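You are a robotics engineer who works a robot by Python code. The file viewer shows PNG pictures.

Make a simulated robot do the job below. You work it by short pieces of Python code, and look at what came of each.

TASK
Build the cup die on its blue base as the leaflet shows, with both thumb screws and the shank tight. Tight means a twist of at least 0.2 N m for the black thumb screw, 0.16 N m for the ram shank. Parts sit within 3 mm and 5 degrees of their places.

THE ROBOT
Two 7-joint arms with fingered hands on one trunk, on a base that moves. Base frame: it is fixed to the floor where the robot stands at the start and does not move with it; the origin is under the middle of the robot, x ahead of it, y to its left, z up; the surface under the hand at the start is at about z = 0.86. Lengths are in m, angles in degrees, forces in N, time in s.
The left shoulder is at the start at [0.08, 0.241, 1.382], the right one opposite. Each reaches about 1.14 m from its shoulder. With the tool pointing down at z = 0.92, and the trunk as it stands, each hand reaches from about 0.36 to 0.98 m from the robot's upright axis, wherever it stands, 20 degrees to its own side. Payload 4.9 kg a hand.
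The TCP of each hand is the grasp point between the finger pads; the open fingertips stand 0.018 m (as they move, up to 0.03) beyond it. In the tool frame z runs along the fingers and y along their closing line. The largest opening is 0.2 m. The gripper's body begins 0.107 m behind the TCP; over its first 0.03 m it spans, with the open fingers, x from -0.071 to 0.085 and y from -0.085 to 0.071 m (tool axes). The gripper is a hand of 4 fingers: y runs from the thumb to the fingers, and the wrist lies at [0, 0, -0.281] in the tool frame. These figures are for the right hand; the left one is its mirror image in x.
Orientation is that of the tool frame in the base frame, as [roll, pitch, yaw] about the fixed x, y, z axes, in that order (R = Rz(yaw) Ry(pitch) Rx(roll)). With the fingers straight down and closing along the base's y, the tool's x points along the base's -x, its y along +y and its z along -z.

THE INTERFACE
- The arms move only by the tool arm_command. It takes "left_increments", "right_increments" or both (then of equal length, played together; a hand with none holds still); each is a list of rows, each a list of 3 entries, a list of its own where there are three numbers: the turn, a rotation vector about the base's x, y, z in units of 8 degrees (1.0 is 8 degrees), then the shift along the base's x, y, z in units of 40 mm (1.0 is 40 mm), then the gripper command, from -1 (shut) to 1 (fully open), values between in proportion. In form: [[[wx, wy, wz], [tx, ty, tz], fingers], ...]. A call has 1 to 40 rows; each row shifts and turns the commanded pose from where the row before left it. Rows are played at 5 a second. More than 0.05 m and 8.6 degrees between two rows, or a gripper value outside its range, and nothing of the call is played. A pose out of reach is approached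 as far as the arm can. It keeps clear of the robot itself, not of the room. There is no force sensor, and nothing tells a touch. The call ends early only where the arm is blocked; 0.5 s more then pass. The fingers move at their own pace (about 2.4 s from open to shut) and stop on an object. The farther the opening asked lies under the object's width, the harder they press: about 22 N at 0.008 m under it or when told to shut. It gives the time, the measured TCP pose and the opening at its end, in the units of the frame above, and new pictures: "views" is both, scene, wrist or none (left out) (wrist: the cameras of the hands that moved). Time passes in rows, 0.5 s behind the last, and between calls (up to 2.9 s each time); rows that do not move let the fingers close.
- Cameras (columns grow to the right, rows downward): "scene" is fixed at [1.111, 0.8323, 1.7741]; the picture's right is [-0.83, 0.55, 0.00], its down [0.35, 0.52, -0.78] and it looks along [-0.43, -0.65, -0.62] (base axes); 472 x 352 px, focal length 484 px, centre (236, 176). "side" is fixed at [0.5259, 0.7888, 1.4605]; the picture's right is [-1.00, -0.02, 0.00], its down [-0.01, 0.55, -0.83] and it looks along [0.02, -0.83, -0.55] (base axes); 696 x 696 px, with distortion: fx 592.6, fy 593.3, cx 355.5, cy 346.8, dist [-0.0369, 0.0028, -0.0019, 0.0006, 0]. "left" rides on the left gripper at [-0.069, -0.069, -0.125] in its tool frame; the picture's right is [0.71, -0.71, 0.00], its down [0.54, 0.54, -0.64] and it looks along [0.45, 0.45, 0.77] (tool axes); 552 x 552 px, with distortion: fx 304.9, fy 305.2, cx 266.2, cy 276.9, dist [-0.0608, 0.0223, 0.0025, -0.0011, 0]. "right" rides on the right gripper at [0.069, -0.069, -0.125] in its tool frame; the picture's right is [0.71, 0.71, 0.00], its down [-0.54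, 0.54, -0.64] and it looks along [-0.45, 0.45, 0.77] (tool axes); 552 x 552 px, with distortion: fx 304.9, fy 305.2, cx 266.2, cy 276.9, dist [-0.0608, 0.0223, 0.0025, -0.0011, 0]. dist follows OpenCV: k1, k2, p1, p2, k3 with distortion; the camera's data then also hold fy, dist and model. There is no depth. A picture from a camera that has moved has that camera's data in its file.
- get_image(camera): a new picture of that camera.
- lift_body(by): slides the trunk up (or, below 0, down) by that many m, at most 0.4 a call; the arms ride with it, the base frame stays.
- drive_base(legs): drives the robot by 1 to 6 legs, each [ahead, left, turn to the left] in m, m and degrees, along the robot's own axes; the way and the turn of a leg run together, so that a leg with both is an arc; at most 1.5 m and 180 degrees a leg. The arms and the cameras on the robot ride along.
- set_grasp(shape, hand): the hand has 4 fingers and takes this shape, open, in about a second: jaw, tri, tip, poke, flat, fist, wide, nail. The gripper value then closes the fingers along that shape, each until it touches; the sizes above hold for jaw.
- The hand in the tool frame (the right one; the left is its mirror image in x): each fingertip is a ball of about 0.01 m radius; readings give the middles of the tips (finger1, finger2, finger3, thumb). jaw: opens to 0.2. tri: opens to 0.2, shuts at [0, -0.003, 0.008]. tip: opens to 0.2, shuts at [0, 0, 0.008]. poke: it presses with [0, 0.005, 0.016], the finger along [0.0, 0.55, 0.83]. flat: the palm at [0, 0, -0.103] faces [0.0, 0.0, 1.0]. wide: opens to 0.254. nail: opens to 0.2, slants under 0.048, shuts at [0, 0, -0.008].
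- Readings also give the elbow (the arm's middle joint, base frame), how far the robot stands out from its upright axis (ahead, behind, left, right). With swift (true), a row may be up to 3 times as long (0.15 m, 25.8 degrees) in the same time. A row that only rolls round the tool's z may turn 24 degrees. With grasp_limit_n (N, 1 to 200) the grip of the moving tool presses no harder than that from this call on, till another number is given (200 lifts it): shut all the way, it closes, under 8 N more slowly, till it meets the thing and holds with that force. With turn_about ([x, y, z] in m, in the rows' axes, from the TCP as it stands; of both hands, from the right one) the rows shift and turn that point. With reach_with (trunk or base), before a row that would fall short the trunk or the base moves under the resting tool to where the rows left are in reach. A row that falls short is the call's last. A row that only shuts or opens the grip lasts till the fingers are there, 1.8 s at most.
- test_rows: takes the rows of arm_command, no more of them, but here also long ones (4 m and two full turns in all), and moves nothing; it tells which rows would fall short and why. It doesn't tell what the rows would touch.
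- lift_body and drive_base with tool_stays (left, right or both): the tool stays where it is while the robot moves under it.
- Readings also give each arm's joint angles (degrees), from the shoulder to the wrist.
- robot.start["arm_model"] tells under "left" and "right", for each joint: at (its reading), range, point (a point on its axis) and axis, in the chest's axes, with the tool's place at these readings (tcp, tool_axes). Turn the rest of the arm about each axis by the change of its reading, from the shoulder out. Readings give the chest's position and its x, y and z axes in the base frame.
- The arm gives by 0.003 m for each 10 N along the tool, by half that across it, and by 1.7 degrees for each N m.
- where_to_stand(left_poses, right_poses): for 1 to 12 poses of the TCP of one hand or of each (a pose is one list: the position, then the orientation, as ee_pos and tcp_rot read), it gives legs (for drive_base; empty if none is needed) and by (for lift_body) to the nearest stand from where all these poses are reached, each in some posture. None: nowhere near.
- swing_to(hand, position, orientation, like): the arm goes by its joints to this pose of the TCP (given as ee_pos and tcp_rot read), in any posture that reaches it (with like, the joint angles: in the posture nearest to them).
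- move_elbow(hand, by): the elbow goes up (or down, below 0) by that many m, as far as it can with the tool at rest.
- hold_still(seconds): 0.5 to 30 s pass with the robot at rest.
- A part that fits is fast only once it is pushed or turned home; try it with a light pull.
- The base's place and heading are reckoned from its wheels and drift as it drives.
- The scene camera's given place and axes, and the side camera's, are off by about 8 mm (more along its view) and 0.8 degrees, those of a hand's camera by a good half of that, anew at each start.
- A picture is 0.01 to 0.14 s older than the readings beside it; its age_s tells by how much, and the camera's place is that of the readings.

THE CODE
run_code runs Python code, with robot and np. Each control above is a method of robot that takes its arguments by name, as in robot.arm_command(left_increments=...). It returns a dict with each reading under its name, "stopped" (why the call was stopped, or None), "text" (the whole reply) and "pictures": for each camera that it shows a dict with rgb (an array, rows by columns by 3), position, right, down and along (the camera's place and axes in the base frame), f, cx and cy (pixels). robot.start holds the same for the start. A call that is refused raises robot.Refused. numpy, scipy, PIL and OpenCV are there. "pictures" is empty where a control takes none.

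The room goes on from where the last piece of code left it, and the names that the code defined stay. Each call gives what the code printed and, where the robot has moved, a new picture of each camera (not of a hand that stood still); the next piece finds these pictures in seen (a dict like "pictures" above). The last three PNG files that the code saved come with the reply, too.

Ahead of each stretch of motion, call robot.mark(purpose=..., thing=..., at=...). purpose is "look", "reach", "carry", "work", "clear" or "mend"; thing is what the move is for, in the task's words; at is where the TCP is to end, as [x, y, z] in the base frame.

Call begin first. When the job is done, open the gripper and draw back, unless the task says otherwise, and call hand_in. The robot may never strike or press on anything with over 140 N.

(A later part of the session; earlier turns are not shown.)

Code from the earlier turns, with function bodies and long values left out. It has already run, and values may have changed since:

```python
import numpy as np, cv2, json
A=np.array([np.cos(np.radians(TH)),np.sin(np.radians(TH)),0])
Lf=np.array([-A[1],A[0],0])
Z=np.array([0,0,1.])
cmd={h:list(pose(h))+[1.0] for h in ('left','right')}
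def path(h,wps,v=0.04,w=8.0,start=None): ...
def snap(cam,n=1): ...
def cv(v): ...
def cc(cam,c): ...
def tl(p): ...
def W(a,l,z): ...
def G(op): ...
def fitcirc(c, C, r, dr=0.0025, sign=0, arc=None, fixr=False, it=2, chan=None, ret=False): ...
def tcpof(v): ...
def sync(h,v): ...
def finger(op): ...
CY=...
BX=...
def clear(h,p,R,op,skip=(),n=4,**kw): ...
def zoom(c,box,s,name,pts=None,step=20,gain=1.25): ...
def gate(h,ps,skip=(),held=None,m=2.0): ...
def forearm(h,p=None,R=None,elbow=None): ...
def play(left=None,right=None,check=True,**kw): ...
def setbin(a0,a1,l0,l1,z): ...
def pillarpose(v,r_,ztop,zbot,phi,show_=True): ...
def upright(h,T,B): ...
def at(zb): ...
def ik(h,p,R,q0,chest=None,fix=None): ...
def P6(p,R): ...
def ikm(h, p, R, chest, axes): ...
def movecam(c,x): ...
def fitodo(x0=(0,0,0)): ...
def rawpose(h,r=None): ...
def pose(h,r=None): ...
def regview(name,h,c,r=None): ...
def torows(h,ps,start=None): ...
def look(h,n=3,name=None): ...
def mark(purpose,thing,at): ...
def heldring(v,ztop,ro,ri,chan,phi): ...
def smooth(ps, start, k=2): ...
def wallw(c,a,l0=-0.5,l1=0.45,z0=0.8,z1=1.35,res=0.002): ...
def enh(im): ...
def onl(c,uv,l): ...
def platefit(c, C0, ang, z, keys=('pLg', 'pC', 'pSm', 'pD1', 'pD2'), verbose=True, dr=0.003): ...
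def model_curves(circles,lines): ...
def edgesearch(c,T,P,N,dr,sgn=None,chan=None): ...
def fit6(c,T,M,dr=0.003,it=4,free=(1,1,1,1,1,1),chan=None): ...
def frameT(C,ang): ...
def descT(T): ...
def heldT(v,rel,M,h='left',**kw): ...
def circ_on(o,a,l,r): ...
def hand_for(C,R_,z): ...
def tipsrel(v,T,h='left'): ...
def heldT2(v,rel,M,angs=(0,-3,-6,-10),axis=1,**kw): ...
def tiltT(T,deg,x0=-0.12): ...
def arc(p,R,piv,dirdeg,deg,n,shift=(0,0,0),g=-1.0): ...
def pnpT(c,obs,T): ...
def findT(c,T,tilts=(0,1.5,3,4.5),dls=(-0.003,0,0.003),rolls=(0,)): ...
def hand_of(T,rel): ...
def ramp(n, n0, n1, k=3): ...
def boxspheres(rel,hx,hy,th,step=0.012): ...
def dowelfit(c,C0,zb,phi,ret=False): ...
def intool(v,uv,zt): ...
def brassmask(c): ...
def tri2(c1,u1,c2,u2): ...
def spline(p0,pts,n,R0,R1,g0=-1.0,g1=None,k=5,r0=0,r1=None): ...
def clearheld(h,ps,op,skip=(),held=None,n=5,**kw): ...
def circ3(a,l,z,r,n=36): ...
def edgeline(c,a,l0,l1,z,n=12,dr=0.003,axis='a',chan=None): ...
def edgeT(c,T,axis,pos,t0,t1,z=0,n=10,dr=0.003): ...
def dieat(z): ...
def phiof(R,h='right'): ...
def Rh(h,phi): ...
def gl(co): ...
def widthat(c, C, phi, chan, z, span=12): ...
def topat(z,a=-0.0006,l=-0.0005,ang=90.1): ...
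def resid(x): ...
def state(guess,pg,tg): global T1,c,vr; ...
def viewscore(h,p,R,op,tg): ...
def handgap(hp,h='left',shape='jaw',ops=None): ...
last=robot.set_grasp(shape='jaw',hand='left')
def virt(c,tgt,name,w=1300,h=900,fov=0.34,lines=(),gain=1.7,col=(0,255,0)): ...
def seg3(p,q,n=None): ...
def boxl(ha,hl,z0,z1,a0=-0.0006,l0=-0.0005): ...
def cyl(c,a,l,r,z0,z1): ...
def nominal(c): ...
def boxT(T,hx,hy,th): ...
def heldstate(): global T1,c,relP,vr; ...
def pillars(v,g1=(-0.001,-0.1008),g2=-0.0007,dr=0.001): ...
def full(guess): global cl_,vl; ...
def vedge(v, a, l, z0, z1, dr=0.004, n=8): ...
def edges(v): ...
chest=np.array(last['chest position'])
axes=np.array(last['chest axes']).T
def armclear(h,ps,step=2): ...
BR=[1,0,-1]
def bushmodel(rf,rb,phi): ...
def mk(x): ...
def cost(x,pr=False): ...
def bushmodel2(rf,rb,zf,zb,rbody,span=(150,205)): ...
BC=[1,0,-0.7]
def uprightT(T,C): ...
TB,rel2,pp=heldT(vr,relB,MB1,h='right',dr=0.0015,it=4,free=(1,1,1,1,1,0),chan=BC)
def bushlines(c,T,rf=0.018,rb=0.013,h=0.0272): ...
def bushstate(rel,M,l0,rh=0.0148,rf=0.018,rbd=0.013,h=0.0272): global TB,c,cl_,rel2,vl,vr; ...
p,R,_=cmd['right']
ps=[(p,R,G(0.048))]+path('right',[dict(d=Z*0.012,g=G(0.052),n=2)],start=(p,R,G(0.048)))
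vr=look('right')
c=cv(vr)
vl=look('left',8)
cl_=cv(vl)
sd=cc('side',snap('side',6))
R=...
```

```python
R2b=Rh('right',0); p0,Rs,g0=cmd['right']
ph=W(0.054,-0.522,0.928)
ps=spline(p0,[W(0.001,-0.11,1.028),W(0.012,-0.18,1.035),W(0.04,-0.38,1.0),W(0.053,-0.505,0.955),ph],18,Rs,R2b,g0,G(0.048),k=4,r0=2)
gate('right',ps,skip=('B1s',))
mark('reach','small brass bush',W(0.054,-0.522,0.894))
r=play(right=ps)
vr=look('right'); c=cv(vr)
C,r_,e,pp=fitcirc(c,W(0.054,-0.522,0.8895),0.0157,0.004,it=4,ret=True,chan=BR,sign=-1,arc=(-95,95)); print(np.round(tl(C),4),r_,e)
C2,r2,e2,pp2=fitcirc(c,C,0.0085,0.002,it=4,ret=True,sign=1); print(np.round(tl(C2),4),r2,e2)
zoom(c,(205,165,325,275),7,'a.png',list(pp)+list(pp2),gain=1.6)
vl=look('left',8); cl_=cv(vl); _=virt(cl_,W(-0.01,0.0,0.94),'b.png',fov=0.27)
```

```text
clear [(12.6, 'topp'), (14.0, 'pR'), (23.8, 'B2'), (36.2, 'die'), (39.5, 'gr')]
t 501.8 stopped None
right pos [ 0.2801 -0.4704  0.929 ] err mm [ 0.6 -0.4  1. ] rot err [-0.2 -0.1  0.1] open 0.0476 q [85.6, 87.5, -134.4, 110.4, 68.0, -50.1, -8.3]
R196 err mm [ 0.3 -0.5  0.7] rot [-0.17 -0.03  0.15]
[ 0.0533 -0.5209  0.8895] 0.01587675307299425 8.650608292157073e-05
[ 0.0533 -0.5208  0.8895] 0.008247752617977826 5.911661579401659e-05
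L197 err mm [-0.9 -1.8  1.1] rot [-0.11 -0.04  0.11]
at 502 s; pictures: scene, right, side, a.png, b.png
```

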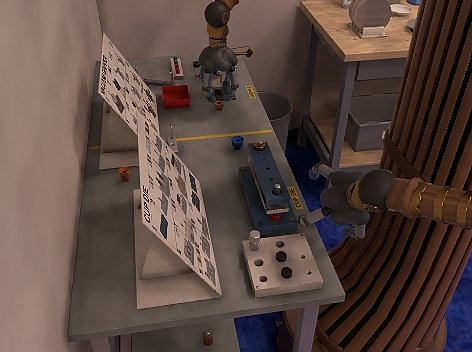

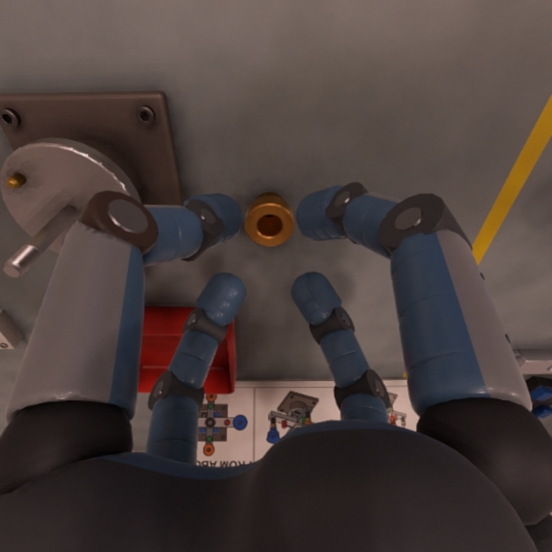

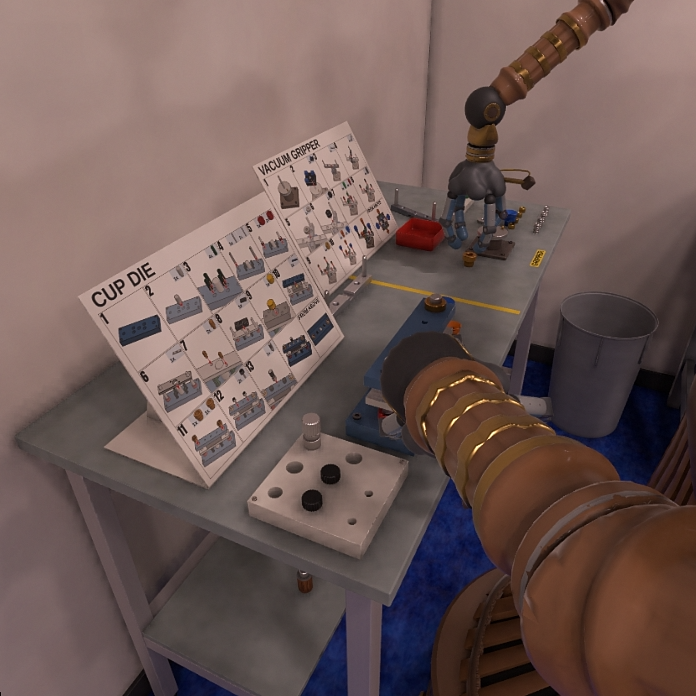

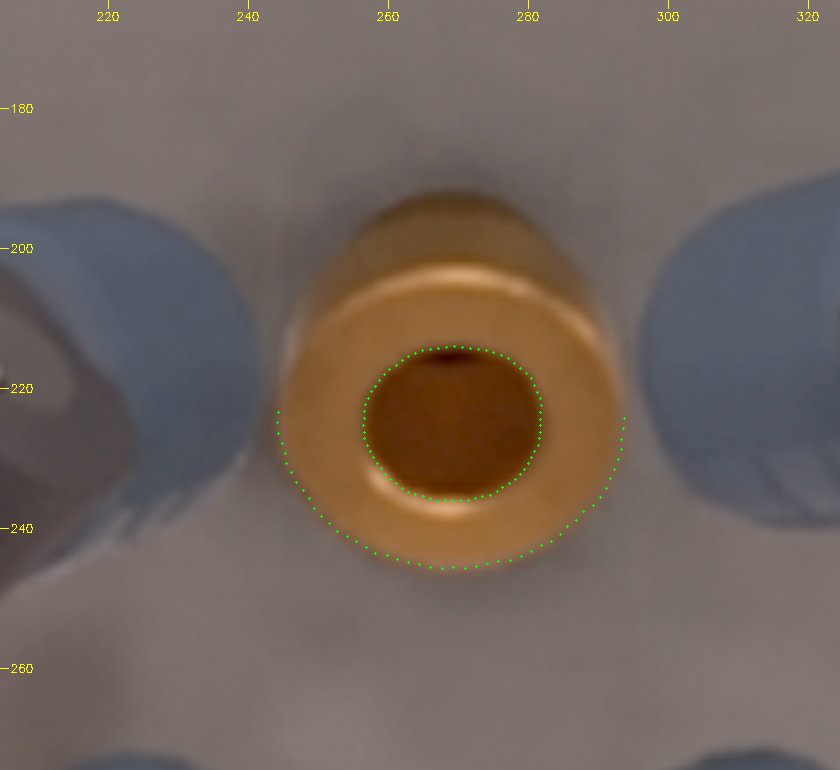

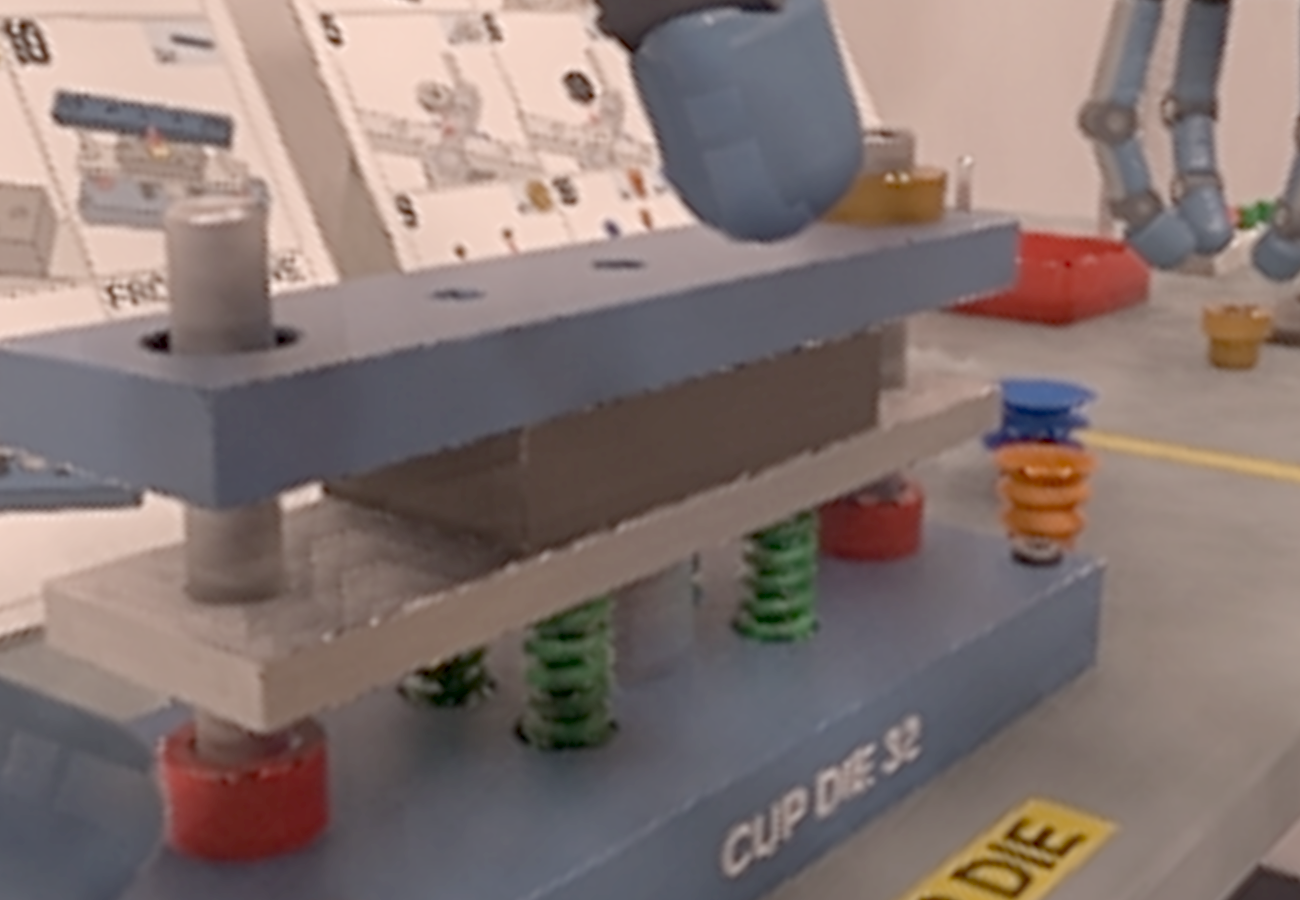

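```python
sync('right',vr)
p=W(0.0537,-0.5208,0.892)
ps=path('right',[dict(p=p+Z*0.017,R=R2b,g=G(0.046),n=2),dict(p=p,n=4)])+[(p,R2b,-1.0)]*2
r=play(right=ps,grasp_limit_n=12)
vr=look('right'); c=cv(vr); pt,Rt=tcpof(vr); print(last['right_fingertips'])
MB2=bushmodel(0.0159,0.0084,0)
TB,e,pp=fit6(c,frameT(np.r_[pt[:2],0.889],0),MB2,dr=0.003,it=5,free=(1,1,0,0,0,0),chan=BC); print(descT(TB),e)
TB6,e,pp=fit6(c,TB,MB2,dr=0.0015,it=3,free=(1,1,1,1,1,0),chan=BC); print(descT(TB6),e)
relB=(Rt.T@(TB[0]-pt),Rt.T@TB[1]); print(relB[0])
zoom(c,(215,195,325,305),6,'a.png',list(pp),gain=1.7)
CY.pop('B2',None)
pe,Re=hand_of(frameT(W(-0.002,0.0995,1.033),80),relB)
p0,Rs,_=cmd['right']
ps=spline(p0,[p0+Z*0.035,W(0.052,-0.46,0.985),W(0.04,-0.25,1.05),W(0.018,-0.05,1.062),W(0.002,0.075,1.05),pe],24,Rs,Re,k=4,r0=3,r1=20)
heldB=np.array([[0,0,0.009,0.017],[0,0,0.02,0.013]])
print(clearheld('right',ps[2:],0.03,held=heldB),handgap(ps,h='right'))
print(robot.test_rows(right_increments=torows('right',ps))['text'][:100])
```

```text
t 505.2 stopped None
right pos [ 0.2794 -0.47    0.8918] err mm [-0.3 -1.2 -0.2] rot err [ 0.   0.2 -0.1] open 0.0274 q [86.9, 81.4, -134.1, 106.1, 64.8, -51.7, -10.3]
R198 err mm [-0.6 -1.1 -0.7] rot [ 0.07  0.18 -0.06]
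[[0.0223, 0.0, 0.008], [0.0005, 0.0231, 0.0078], [-0.0233, 0.0001, 0.0082], [0.0007, -0.024, 0.0082]]
centre [ 0.0533 -0.5217  0.889 ] ang 0.00  slope along 0.00 across 0.00 0.36762338795484406
centre [ 0.0531 -0.5217  0.8891] ang 0.01  slope along -1.33 across 1.30 0.34211534852226266
[-0.      0.0003  0.0023]
[(4.3, 'pL'), (19.3, 'table'), (23.5, 'topp'), (31.0, 'pR'), (38.0, 'B1s')] 35.2
every row is in reach
right fingertips at the last pose, as now bent (base frame): [[0.465, 0.114, 1
at 505 s; pictures: scene, right, side, a.png
```

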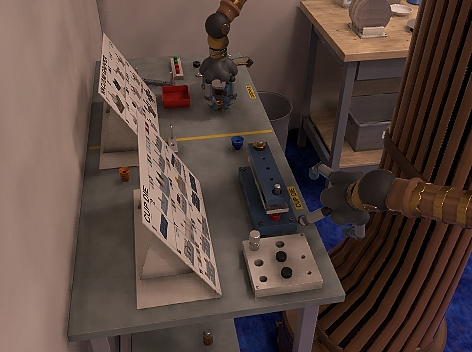

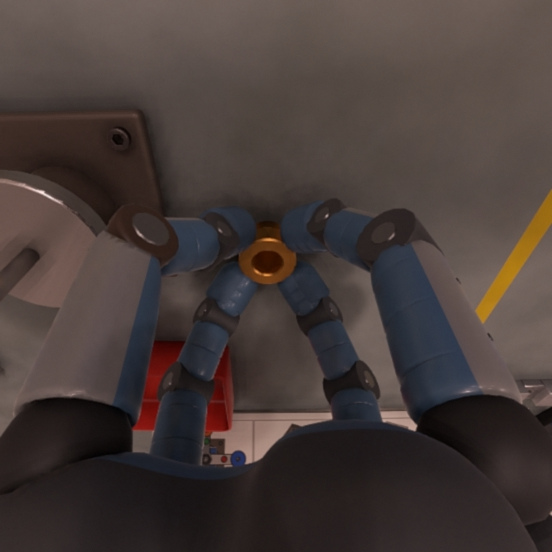

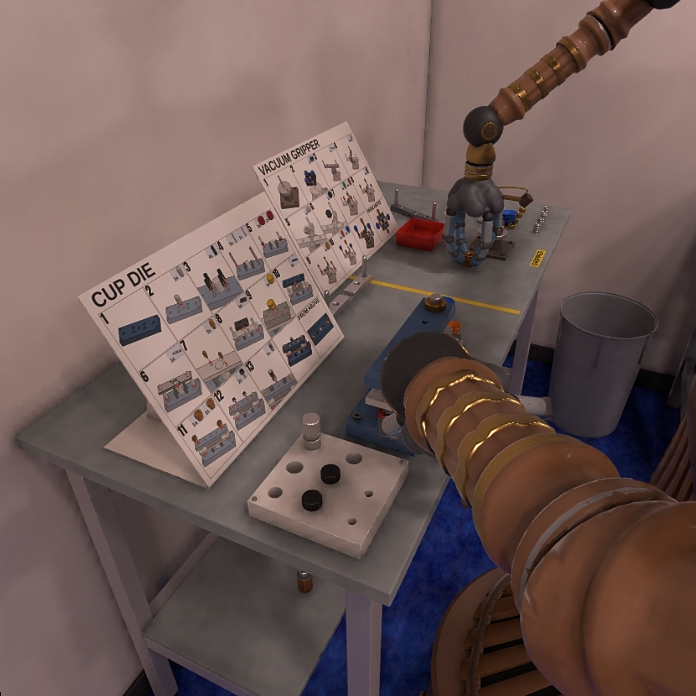

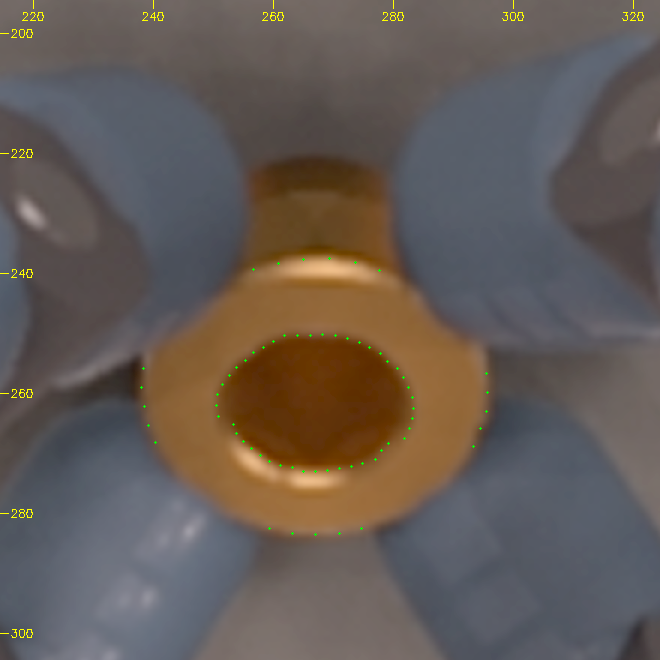

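```python
mark('carry','small brass bush',pe-Z*0.04)
r=play(right=ps)
vr=look('right'); c=cv(vr)
TB,rel2,pp=heldT(vr,relB,MB2,h='right',dr=0.0015,it=4,free=(1,1,1,1,1,0),chan=BC)
TB0,rel3,_=heldT(vr,relB,MB2,h='right',dr=0.0015,it=4,free=(1,1,0,0,0,0),chan=BC)
for x0,r0_ in ((0,0.0058),(0.047,0.0053)):
    C_,r_,e_=fitcirc(c,W(-0.001,x0,0.978),r0_,0.002,sign=1,it=4); print(x0,np.round(tl(C_)*1000,1),round(r_*1000,1),round(e_*1000,2))
Ch,rh,eh,pph=fitcirc(c,W(-0.002,0.099,0.9778),0.0127,0.002,arc=(225,300),it=4,ret=True,sign=1,fixr=True); print('hole',np.round(tl(Ch)*1000,1),eh)
zoom(c,(205,130,335,300),6,'a.png',list(pp)+list(pph),gain=1.7)
vl=look('left',8); cl_=cv(vl)
_=virt(cl_,W(0,0.1,1.0),'b.png',w=900,h=900,fov=0.1,lines=bushlines(cl_,TB0,0.0159,0.011,0.0277)+cyl(cl_,-0.002,0.0995,0.008,0.98,0.998))
```

```text
t 510.9 stopped None
right pos [0.4862 0.1181 1.034 ] err mm [-0.2 -0.3 -1.3] rot err [ 0.3  0.1 -0.2] open 0.0274 q [13.9, 78.1, -113.5, 120.8, 67.2, -76.5, -9.7]
R199 err mm [-0.4 -0.3 -1.3] rot [ 0.35  0.13 -0.13]
centre [-0.0019  0.1012  1.0293] ang 79.92  slope along 1.68 across -2.49 fit 0.27 in tool [-1.6  1.7  4.8] moved [-1.6  1.3  2.4] [-2.79 -1.46  0.03]
centre [-0.0022  0.0994  1.0317] ang 79.87  slope along 0.21 across 0.30 fit 0.34 in tool [-0.3  0.3  2.3] moved [-0.3  0.  -0. ] [ 0. -0.  0.]
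0 [ -0.8  -1.  978. ] 5.6 0.14
0.047 [ -1.5  44.8 978. ] 4.9 0.15
hole [ -2.5  97.7 977.8] 7.921592253798924e-05
L200 err mm [-1.5  0.4  0.8] rot [-0.36  0.11  0.14]
at 511 s; pictures: scene, right, side, a.png, b.png
```

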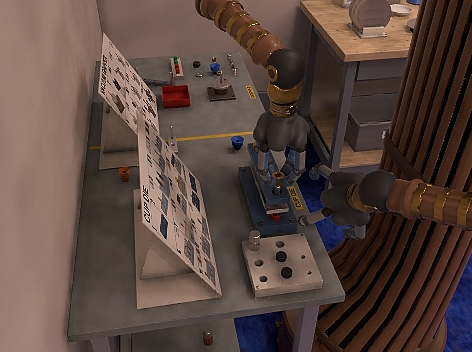

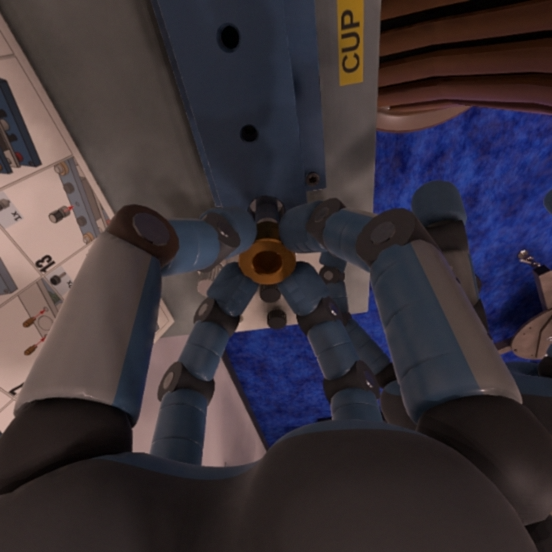

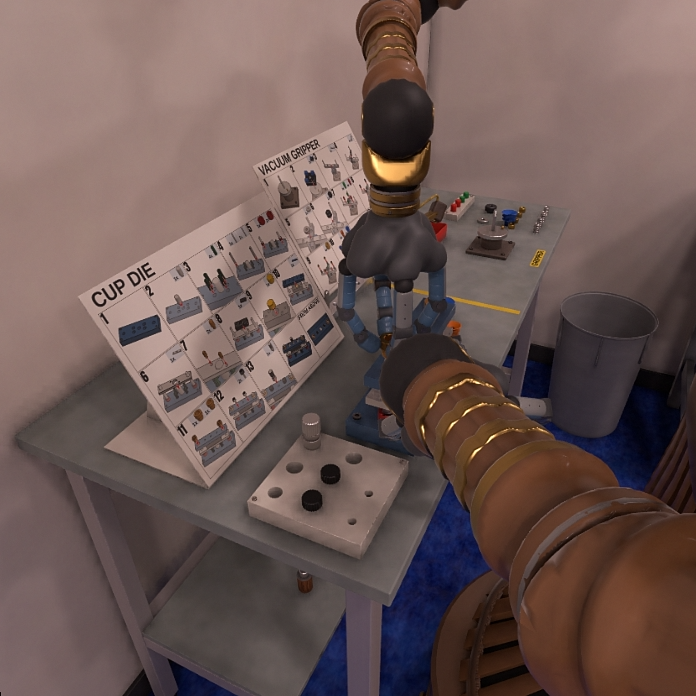

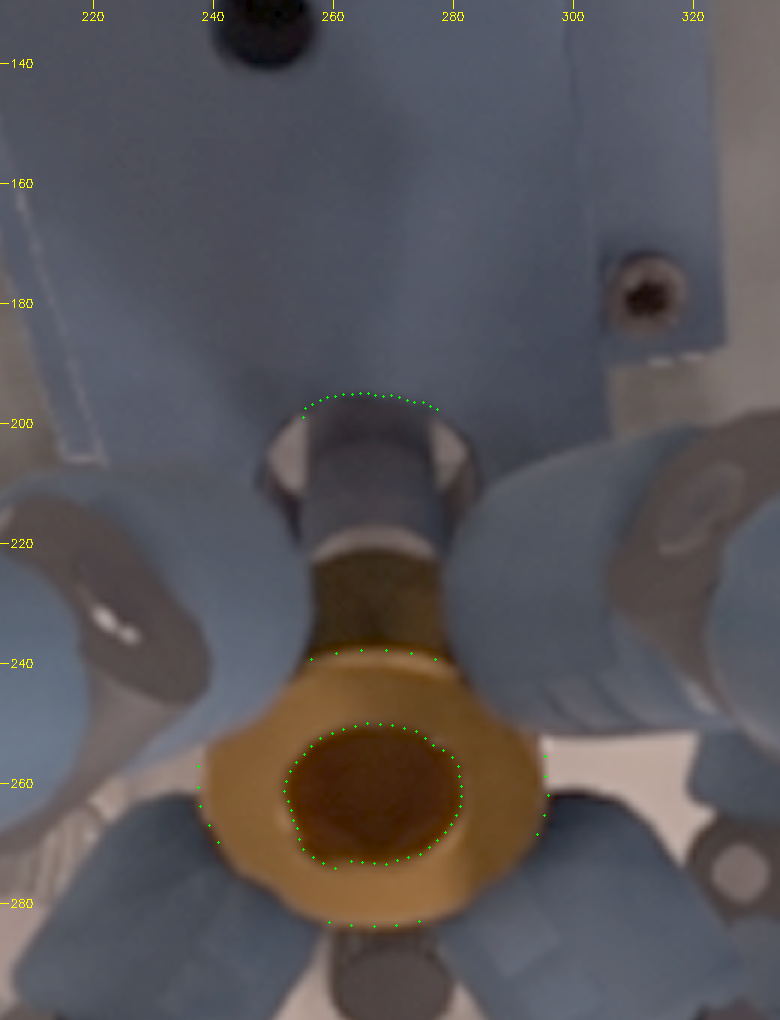

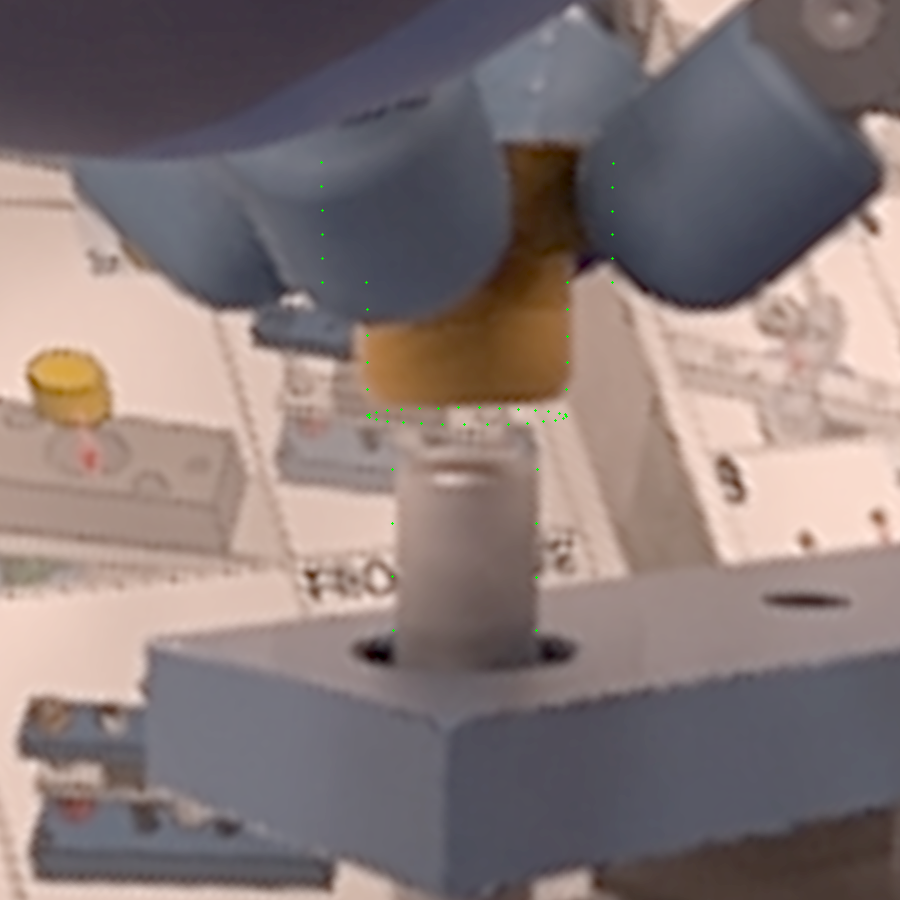

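```python
print(tl(cmd['right'][0]), phiof(cmd['right'][1],'right'), cmd['right'][2])
print(tl(cmd['left'][0]), cmd['left'][2])
print(last['text'][:1500])
```

```text
[-0.0018  0.0992  1.0353] 79.93735474673706 -1.0
[-0.1299  0.1489  0.9637] 0.40000000000000013
time: 510.9
left_ee_pos: [0.3904, 0.2192, 0.9648]
left_tcp_rot: [138.1, 15.6, -7.4]
left_opening: 0.1394
left_shape: jaw
left_fingertips: [[-0.0786, -0.0001, 0.0081], [-0.0001, 0.0792, 0.0077], [0.0796, 0.0003, 0.0088], [0.0002, -0.0798, 0.0079]]
left_joint angles: [96.8, 67.0, -146.9, 131.9, 69.8, -39.7, -34.7]
left_elbow: [0.3759, 0.7694, 1.3319]
right_ee_pos: [0.4873, 0.1187, 1.034]
right_tcp_rot: [179.8, -0.2, -169.8]
right_opening: 0.0274
right_shape: jaw
right_fingertips: [[0.0223, 0.0, 0.008], [0.0005, 0.0231, 0.0078], [-0.0214, 0.0001, 0.0083], [-0.0003, -0.023, 0.0077]]
right_joint angles: [13.9, 78.1, -113.5, 120.8, 67.2, -76.5, -9.7]
right_elbow: [0.4503, -0.2844, 1.4286]
right joints allow a turn about the tool's z of: [210.0, -170.0]
trunk travel left (down, up): [-0.555, 0.285]
robot x, y, heading: [0.0911, 0.1926, -21.6]
stands out: [0.599, 0.3, 0.73, 0.388]
chest position: [0.0939, 0.1942, 1.5361]
chest axes: [[0.9294, -0.3691, -0.0029], [0.3691, 0.9294, -0.0018], [0.0034, 0.0006, 1.0]]
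at 511 s; pictures: none, as the robot has not moved
```

```python
p,R,g=cmd['right']
mark('carry','small brass bush',W(-0.002,0.099,0.9975))
ps=path('right',[dict(d=[0,0,-0.007],n=3)])
play(right=ps,quiet=True)
vr=look('right'); vl=look('left'); c=cv(vr)
print(tl(tcpof(vr)[0]),last['right_fingertips'])
TB,rel2,pp=heldT(vr,rel3,MB2,h='right',dr=0.0015,it=4,free=(1,1,1,1,1,0),chan=BC)
zoom(c,(215,175,325,305),6,'a.png',list(pp),gain=1.7)
_=virt(cv(vl),W(-0.002,0.099,1.0),'b.png',w=800,h=800,fov=0.09)
sd=cc('side',snap('side',6)); _=virt(sd,W(0,0.099,0.995),'c.png',w=600,h=600,fov=0.1)
```

```text
R201 err mm [ 0.6 -0.7 -0.7] rot [-0.1   0.51 -0.16]
L202 err mm [-1.5  0.4  0.8] rot [-0.36  0.11  0.13]
[-0.0012  0.0985  1.0276] [[0.0223, 0.0, 0.008], [0.0005, 0.0231, 0.0078], [-0.0214, 0.0001, 0.0083], [-0.0003, -0.023, 0.0077]]
centre [-0.0011  0.0995  1.0245] ang 79.84  slope along 0.02 across -1.02 fit 0.33 in tool [-0.7  0.7  3.1] moved [-0.4  0.3  0.8] [-1.38 -0.38  0.  ]
at 512 s; pictures: scene, right, side, a.png, b.png, c.png
```

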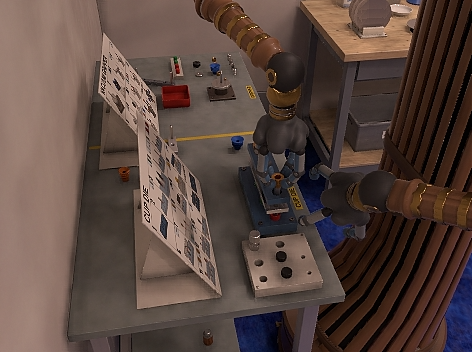

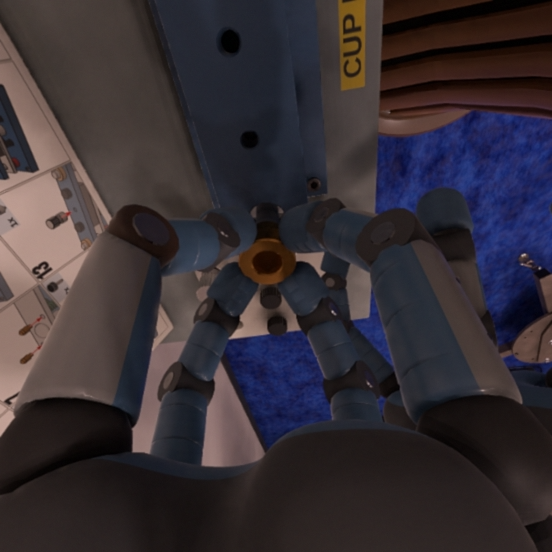

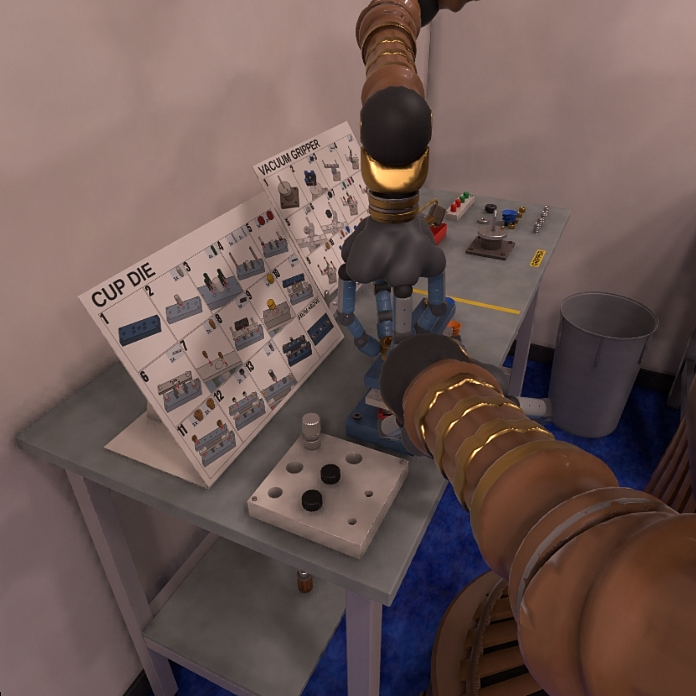

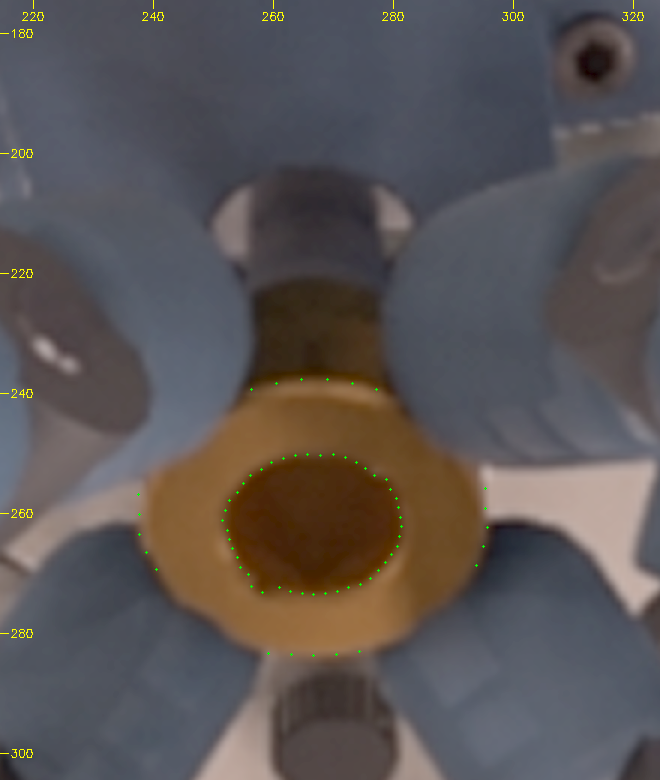

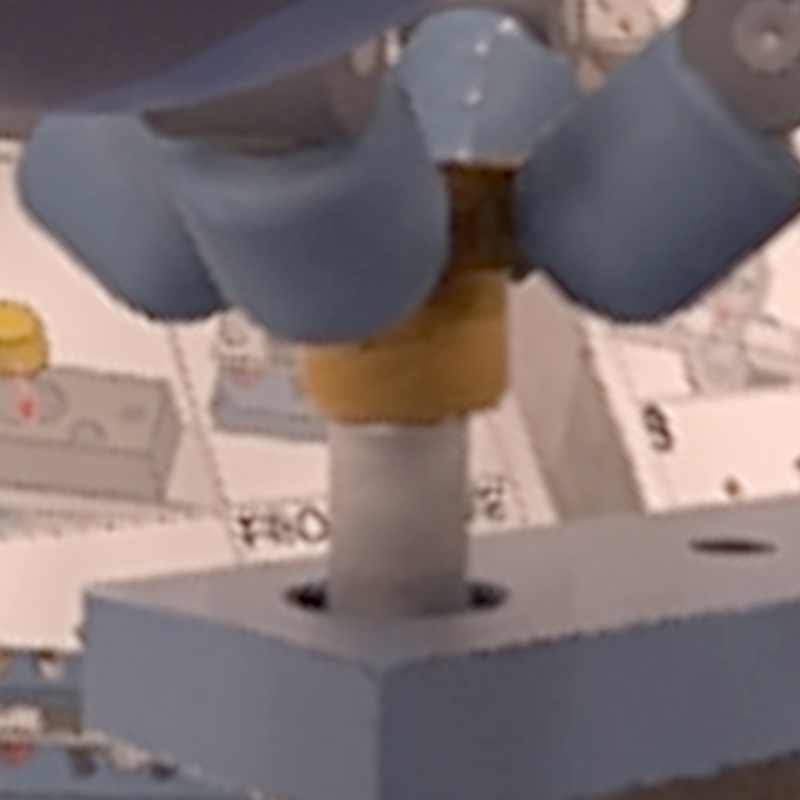

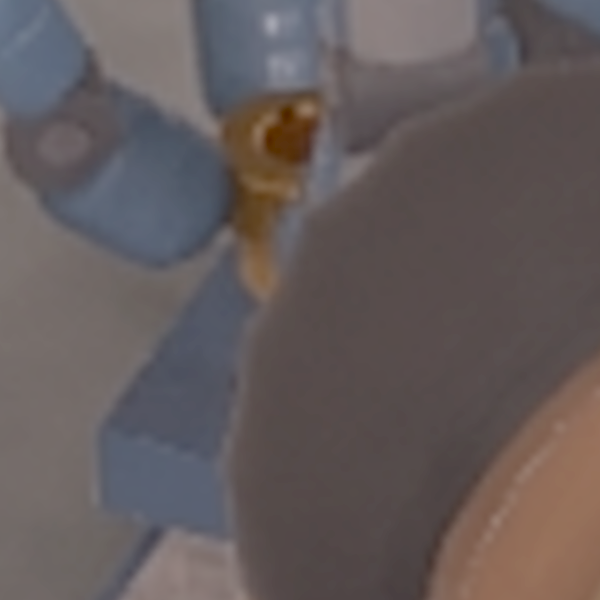

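```python
cl_=cv(vl); d=W(-0.002,0.099,1.0)-cl_['position']; r=np.cross(d,Z); r/=np.linalg.norm(r); print('right in table axes',r@A,r@Lf)
p,R,g=cmd['right']
ps=path('right',[dict(d=Lf*0.0011-A*0.0002+Z*-0.0005,n=1),dict(d=[0,0,-0.004],n=2),dict(d=[0,0,-0.011],n=3)])
play(right=ps,quiet=True)
vr=look('right'); vl=look('left'); c=cv(vr)
print(tl(tcpof(vr)[0]),last['right_fingertips'])
TB,rel2,pp=heldT(vr,rel3,MB2,h='right',dr=0.0015,it=4,free=(1,1,1,1,1,0),chan=BC)
zoom(c,(215,175,325,305),6,'a.png',list(pp),gain=1.7)
_=virt(cv(vl),W(-0.002,0.099,0.99),'b.png',w=800,h=800,fov=0.09)
```

```text
right in table axes -0.6013484360831098 -0.7989868950241912
R203 err mm [ 0.8 -0.9 -0.8] rot [-0.06  0.49 -0.2 ]
L204 err mm [-1.5  0.3  0.7] rot [-0.31  0.1   0.12]
[-0.0012  0.0995  1.012 ] [[0.0223, 0.0, 0.008], [0.0005, 0.0231, 0.0078], [-0.0214, 0.0001, 0.0083], [-0.0005, -0.024, 0.0073]]
centre [-0.0015  0.1002  1.0099] ang 79.79  slope along -1.59 across -1.74 fit 0.33 in tool [-0.2  0.8  2.1] moved [ 0.1  0.4 -0.2] [-2.11  1.26  0.  ]
at 514 s; pictures: scene, right, side, a.png, b.png
```

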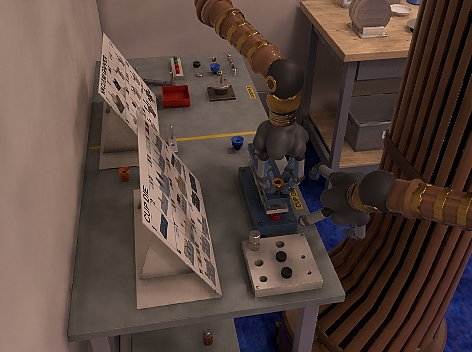

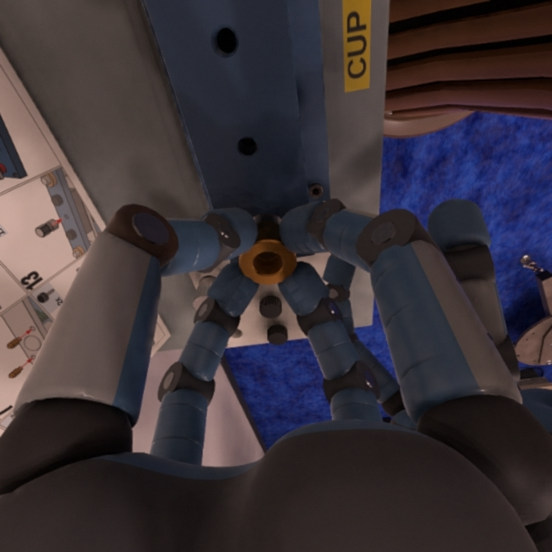

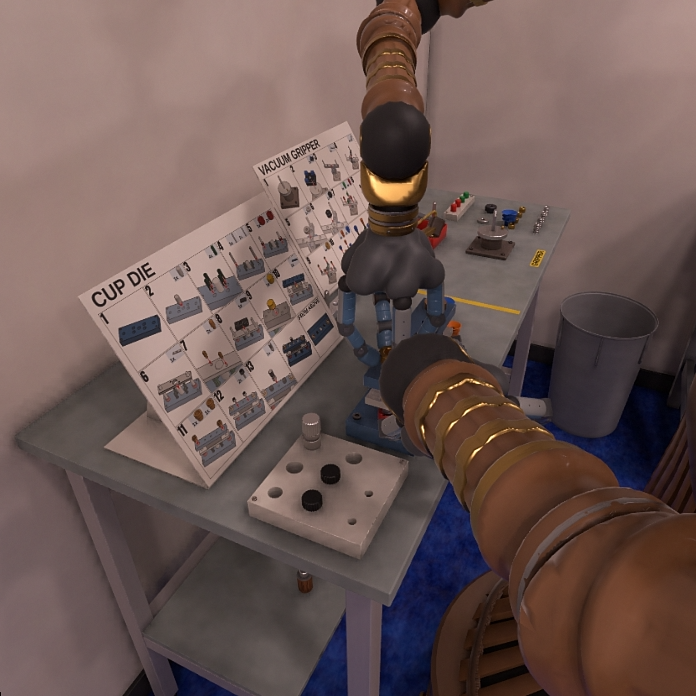

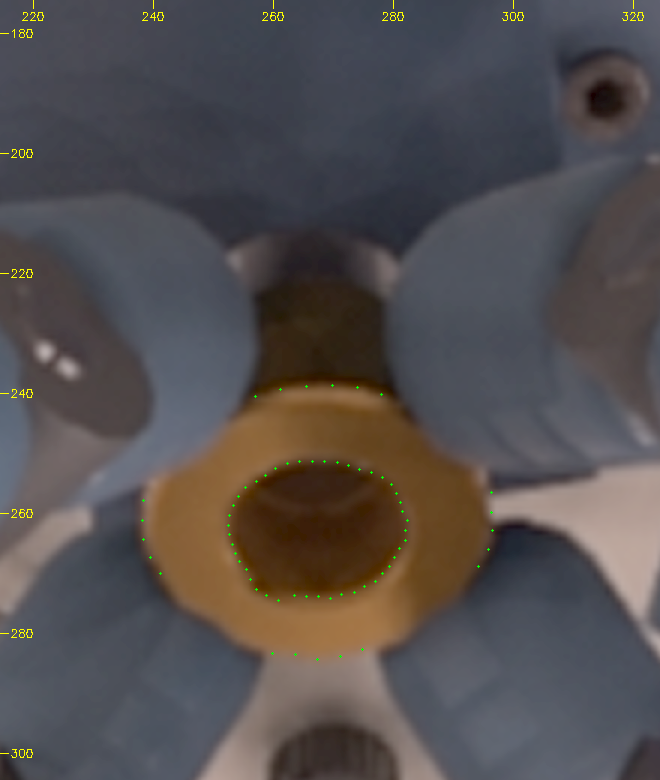

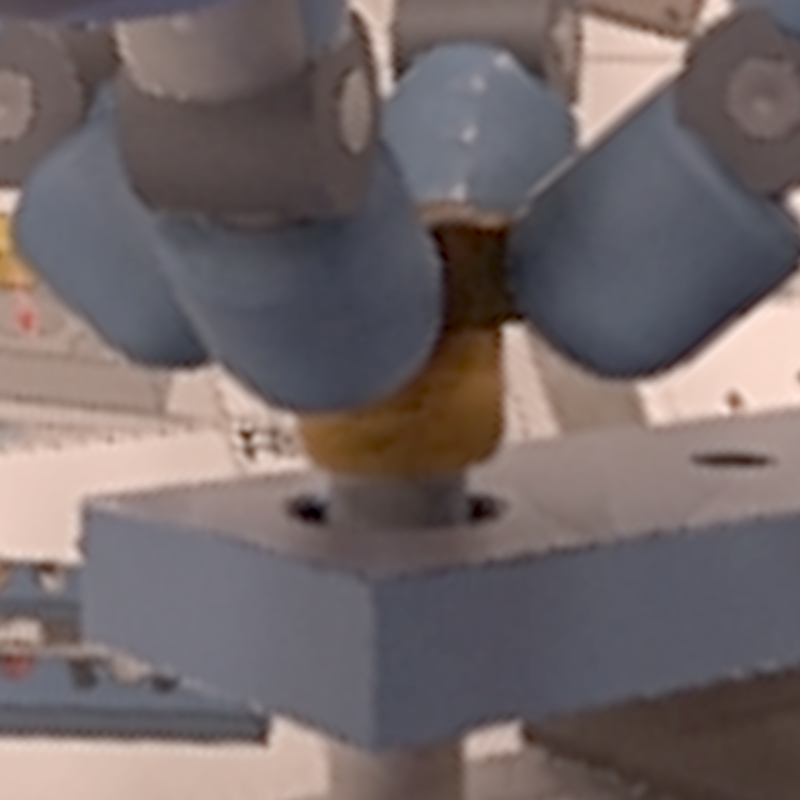

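```python
ps=path('right',[dict(d=Lf*0.0003+Z*-0.003,n=1),dict(d=[0,0,-0.0105],n=4)])
play(right=ps,quiet=True)
vr=look('right'); vl=look('left'); c=cv(vr)
print(tl(tcpof(vr)[0]),last['right_fingertips'])
TB,rel2,pp=heldT(vr,rel3,MB2,h='right',dr=0.0015,it=4,free=(1,1,1,1,1,0),chan=BC)
zoom(c,(215,175,325,305),6,'a.png',list(pp),gain=1.7)
_=virt(cv(vl),W(-0.002,0.099,0.99),'b.png',w=800,h=800,fov=0.09)
```

```text
R205 err mm [ 1.3 -1.2 -0.5] rot [-0.13  0.48 -0.13]
L206 err mm [-1.5  0.2  0.7] rot [-0.31  0.1   0.12]
[-0.0007  0.0994  0.9988] [[0.0223, 0.0, 0.008], [0.0005, 0.0231, 0.0078], [-0.0214, 0.0001, 0.0083], [-0.0005, -0.024, 0.0073]]
centre [-0.0012  0.0979  1.0003] ang 79.93  slope along 1.34 across -1.61 fit 0.23 in tool [ 1.2 -1.  -1.4] moved [ 1.5 -1.4 -3.8] [-1.93 -1.71  0.04]
at 516 s; pictures: scene, right, side, a.png, b.png
```

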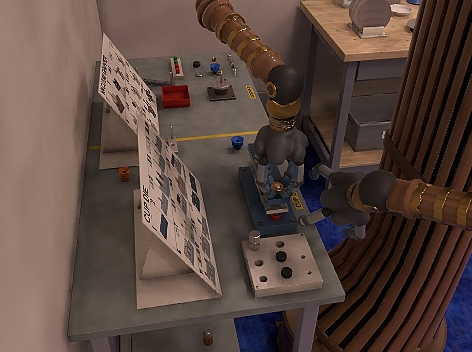

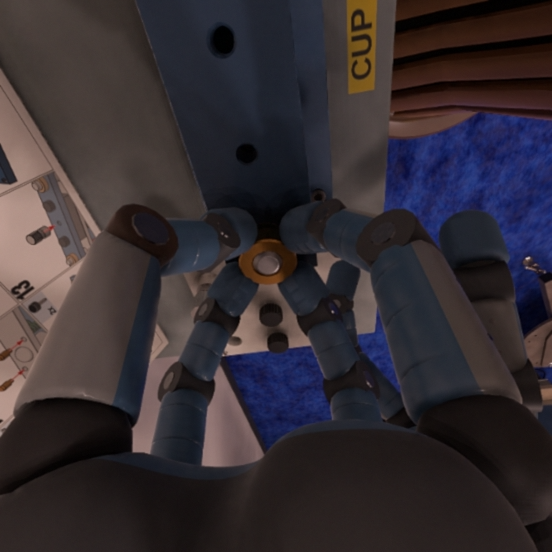

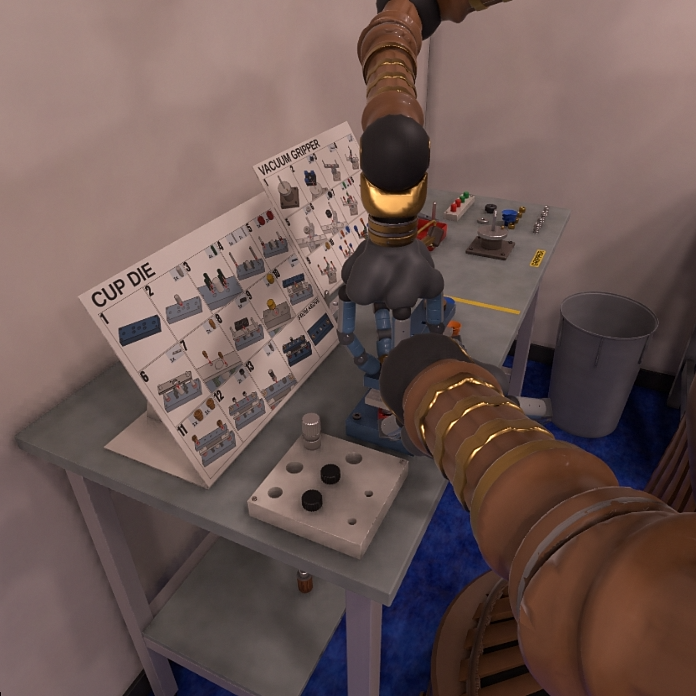

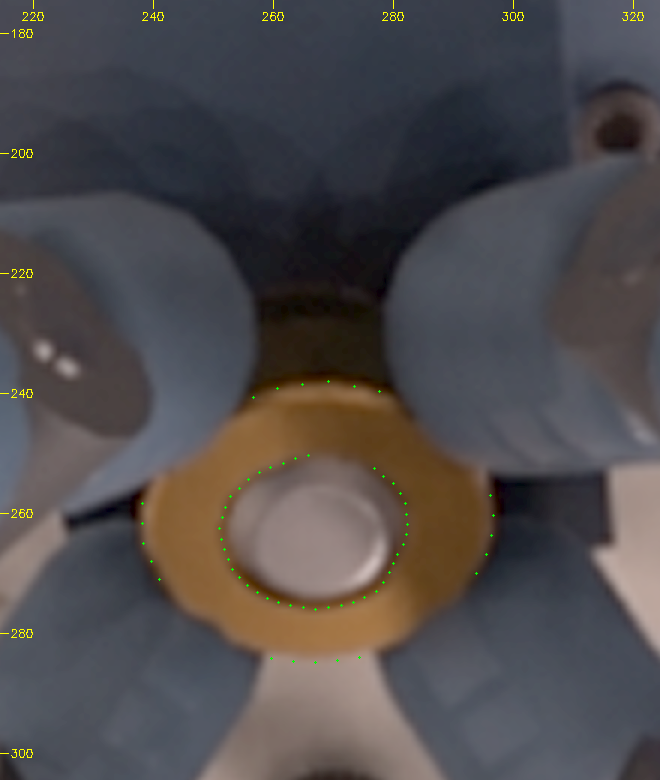

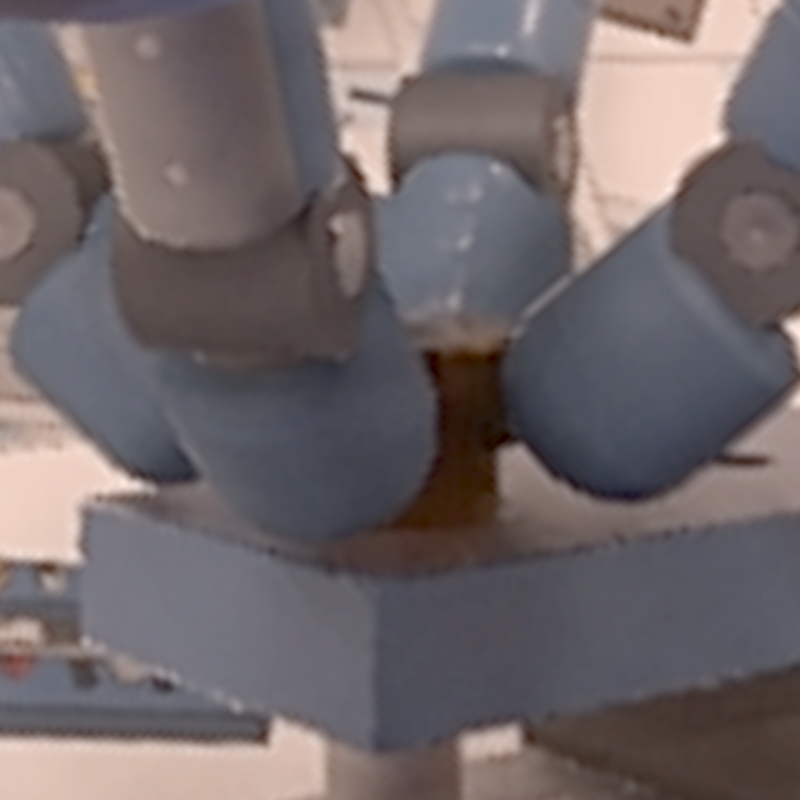

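```python
p,R,g=cmd['right']
mark('clear','small brass bush',p+Z*0.02)
ps=[(p,R,G(0.048))]*2
ps+=path('right',[dict(d=[0,0,0.024],n=3)],start=ps[-1])
play(right=ps,quiet=True)
vr=look('right'); vl=look('left'); c=cv(vr)
print(tl(tcpof(vr)[0]),last['right_fingertips'])
zoom(c,(200,150,340,305),6,'a.png',gain=1.7)
_=virt(cv(vl),W(-0.002,0.099,0.98),'b.png',w=800,h=800,fov=0.09)
_=virt(cv(vl),W(-0.01,0.02,0.94),'c.png',fov=0.28)
```

```text
R207 err mm [ 0.3 -1.7 -0.2] rot [-0.13  0.44 -0.15]
L208 err mm [-1.6  0.4  0.7] rot [-0.31  0.1   0.12]
[-0.0018  0.0989  1.0231] [[0.034, 0.0002, 0.0081], [-0.0005, 0.0336, 0.0077], [-0.0338, 0.0002, 0.0079], [-0.0005, -0.0343, 0.0075]]
at 519 s; pictures: scene, right, side, a.png, b.png, c.png
```

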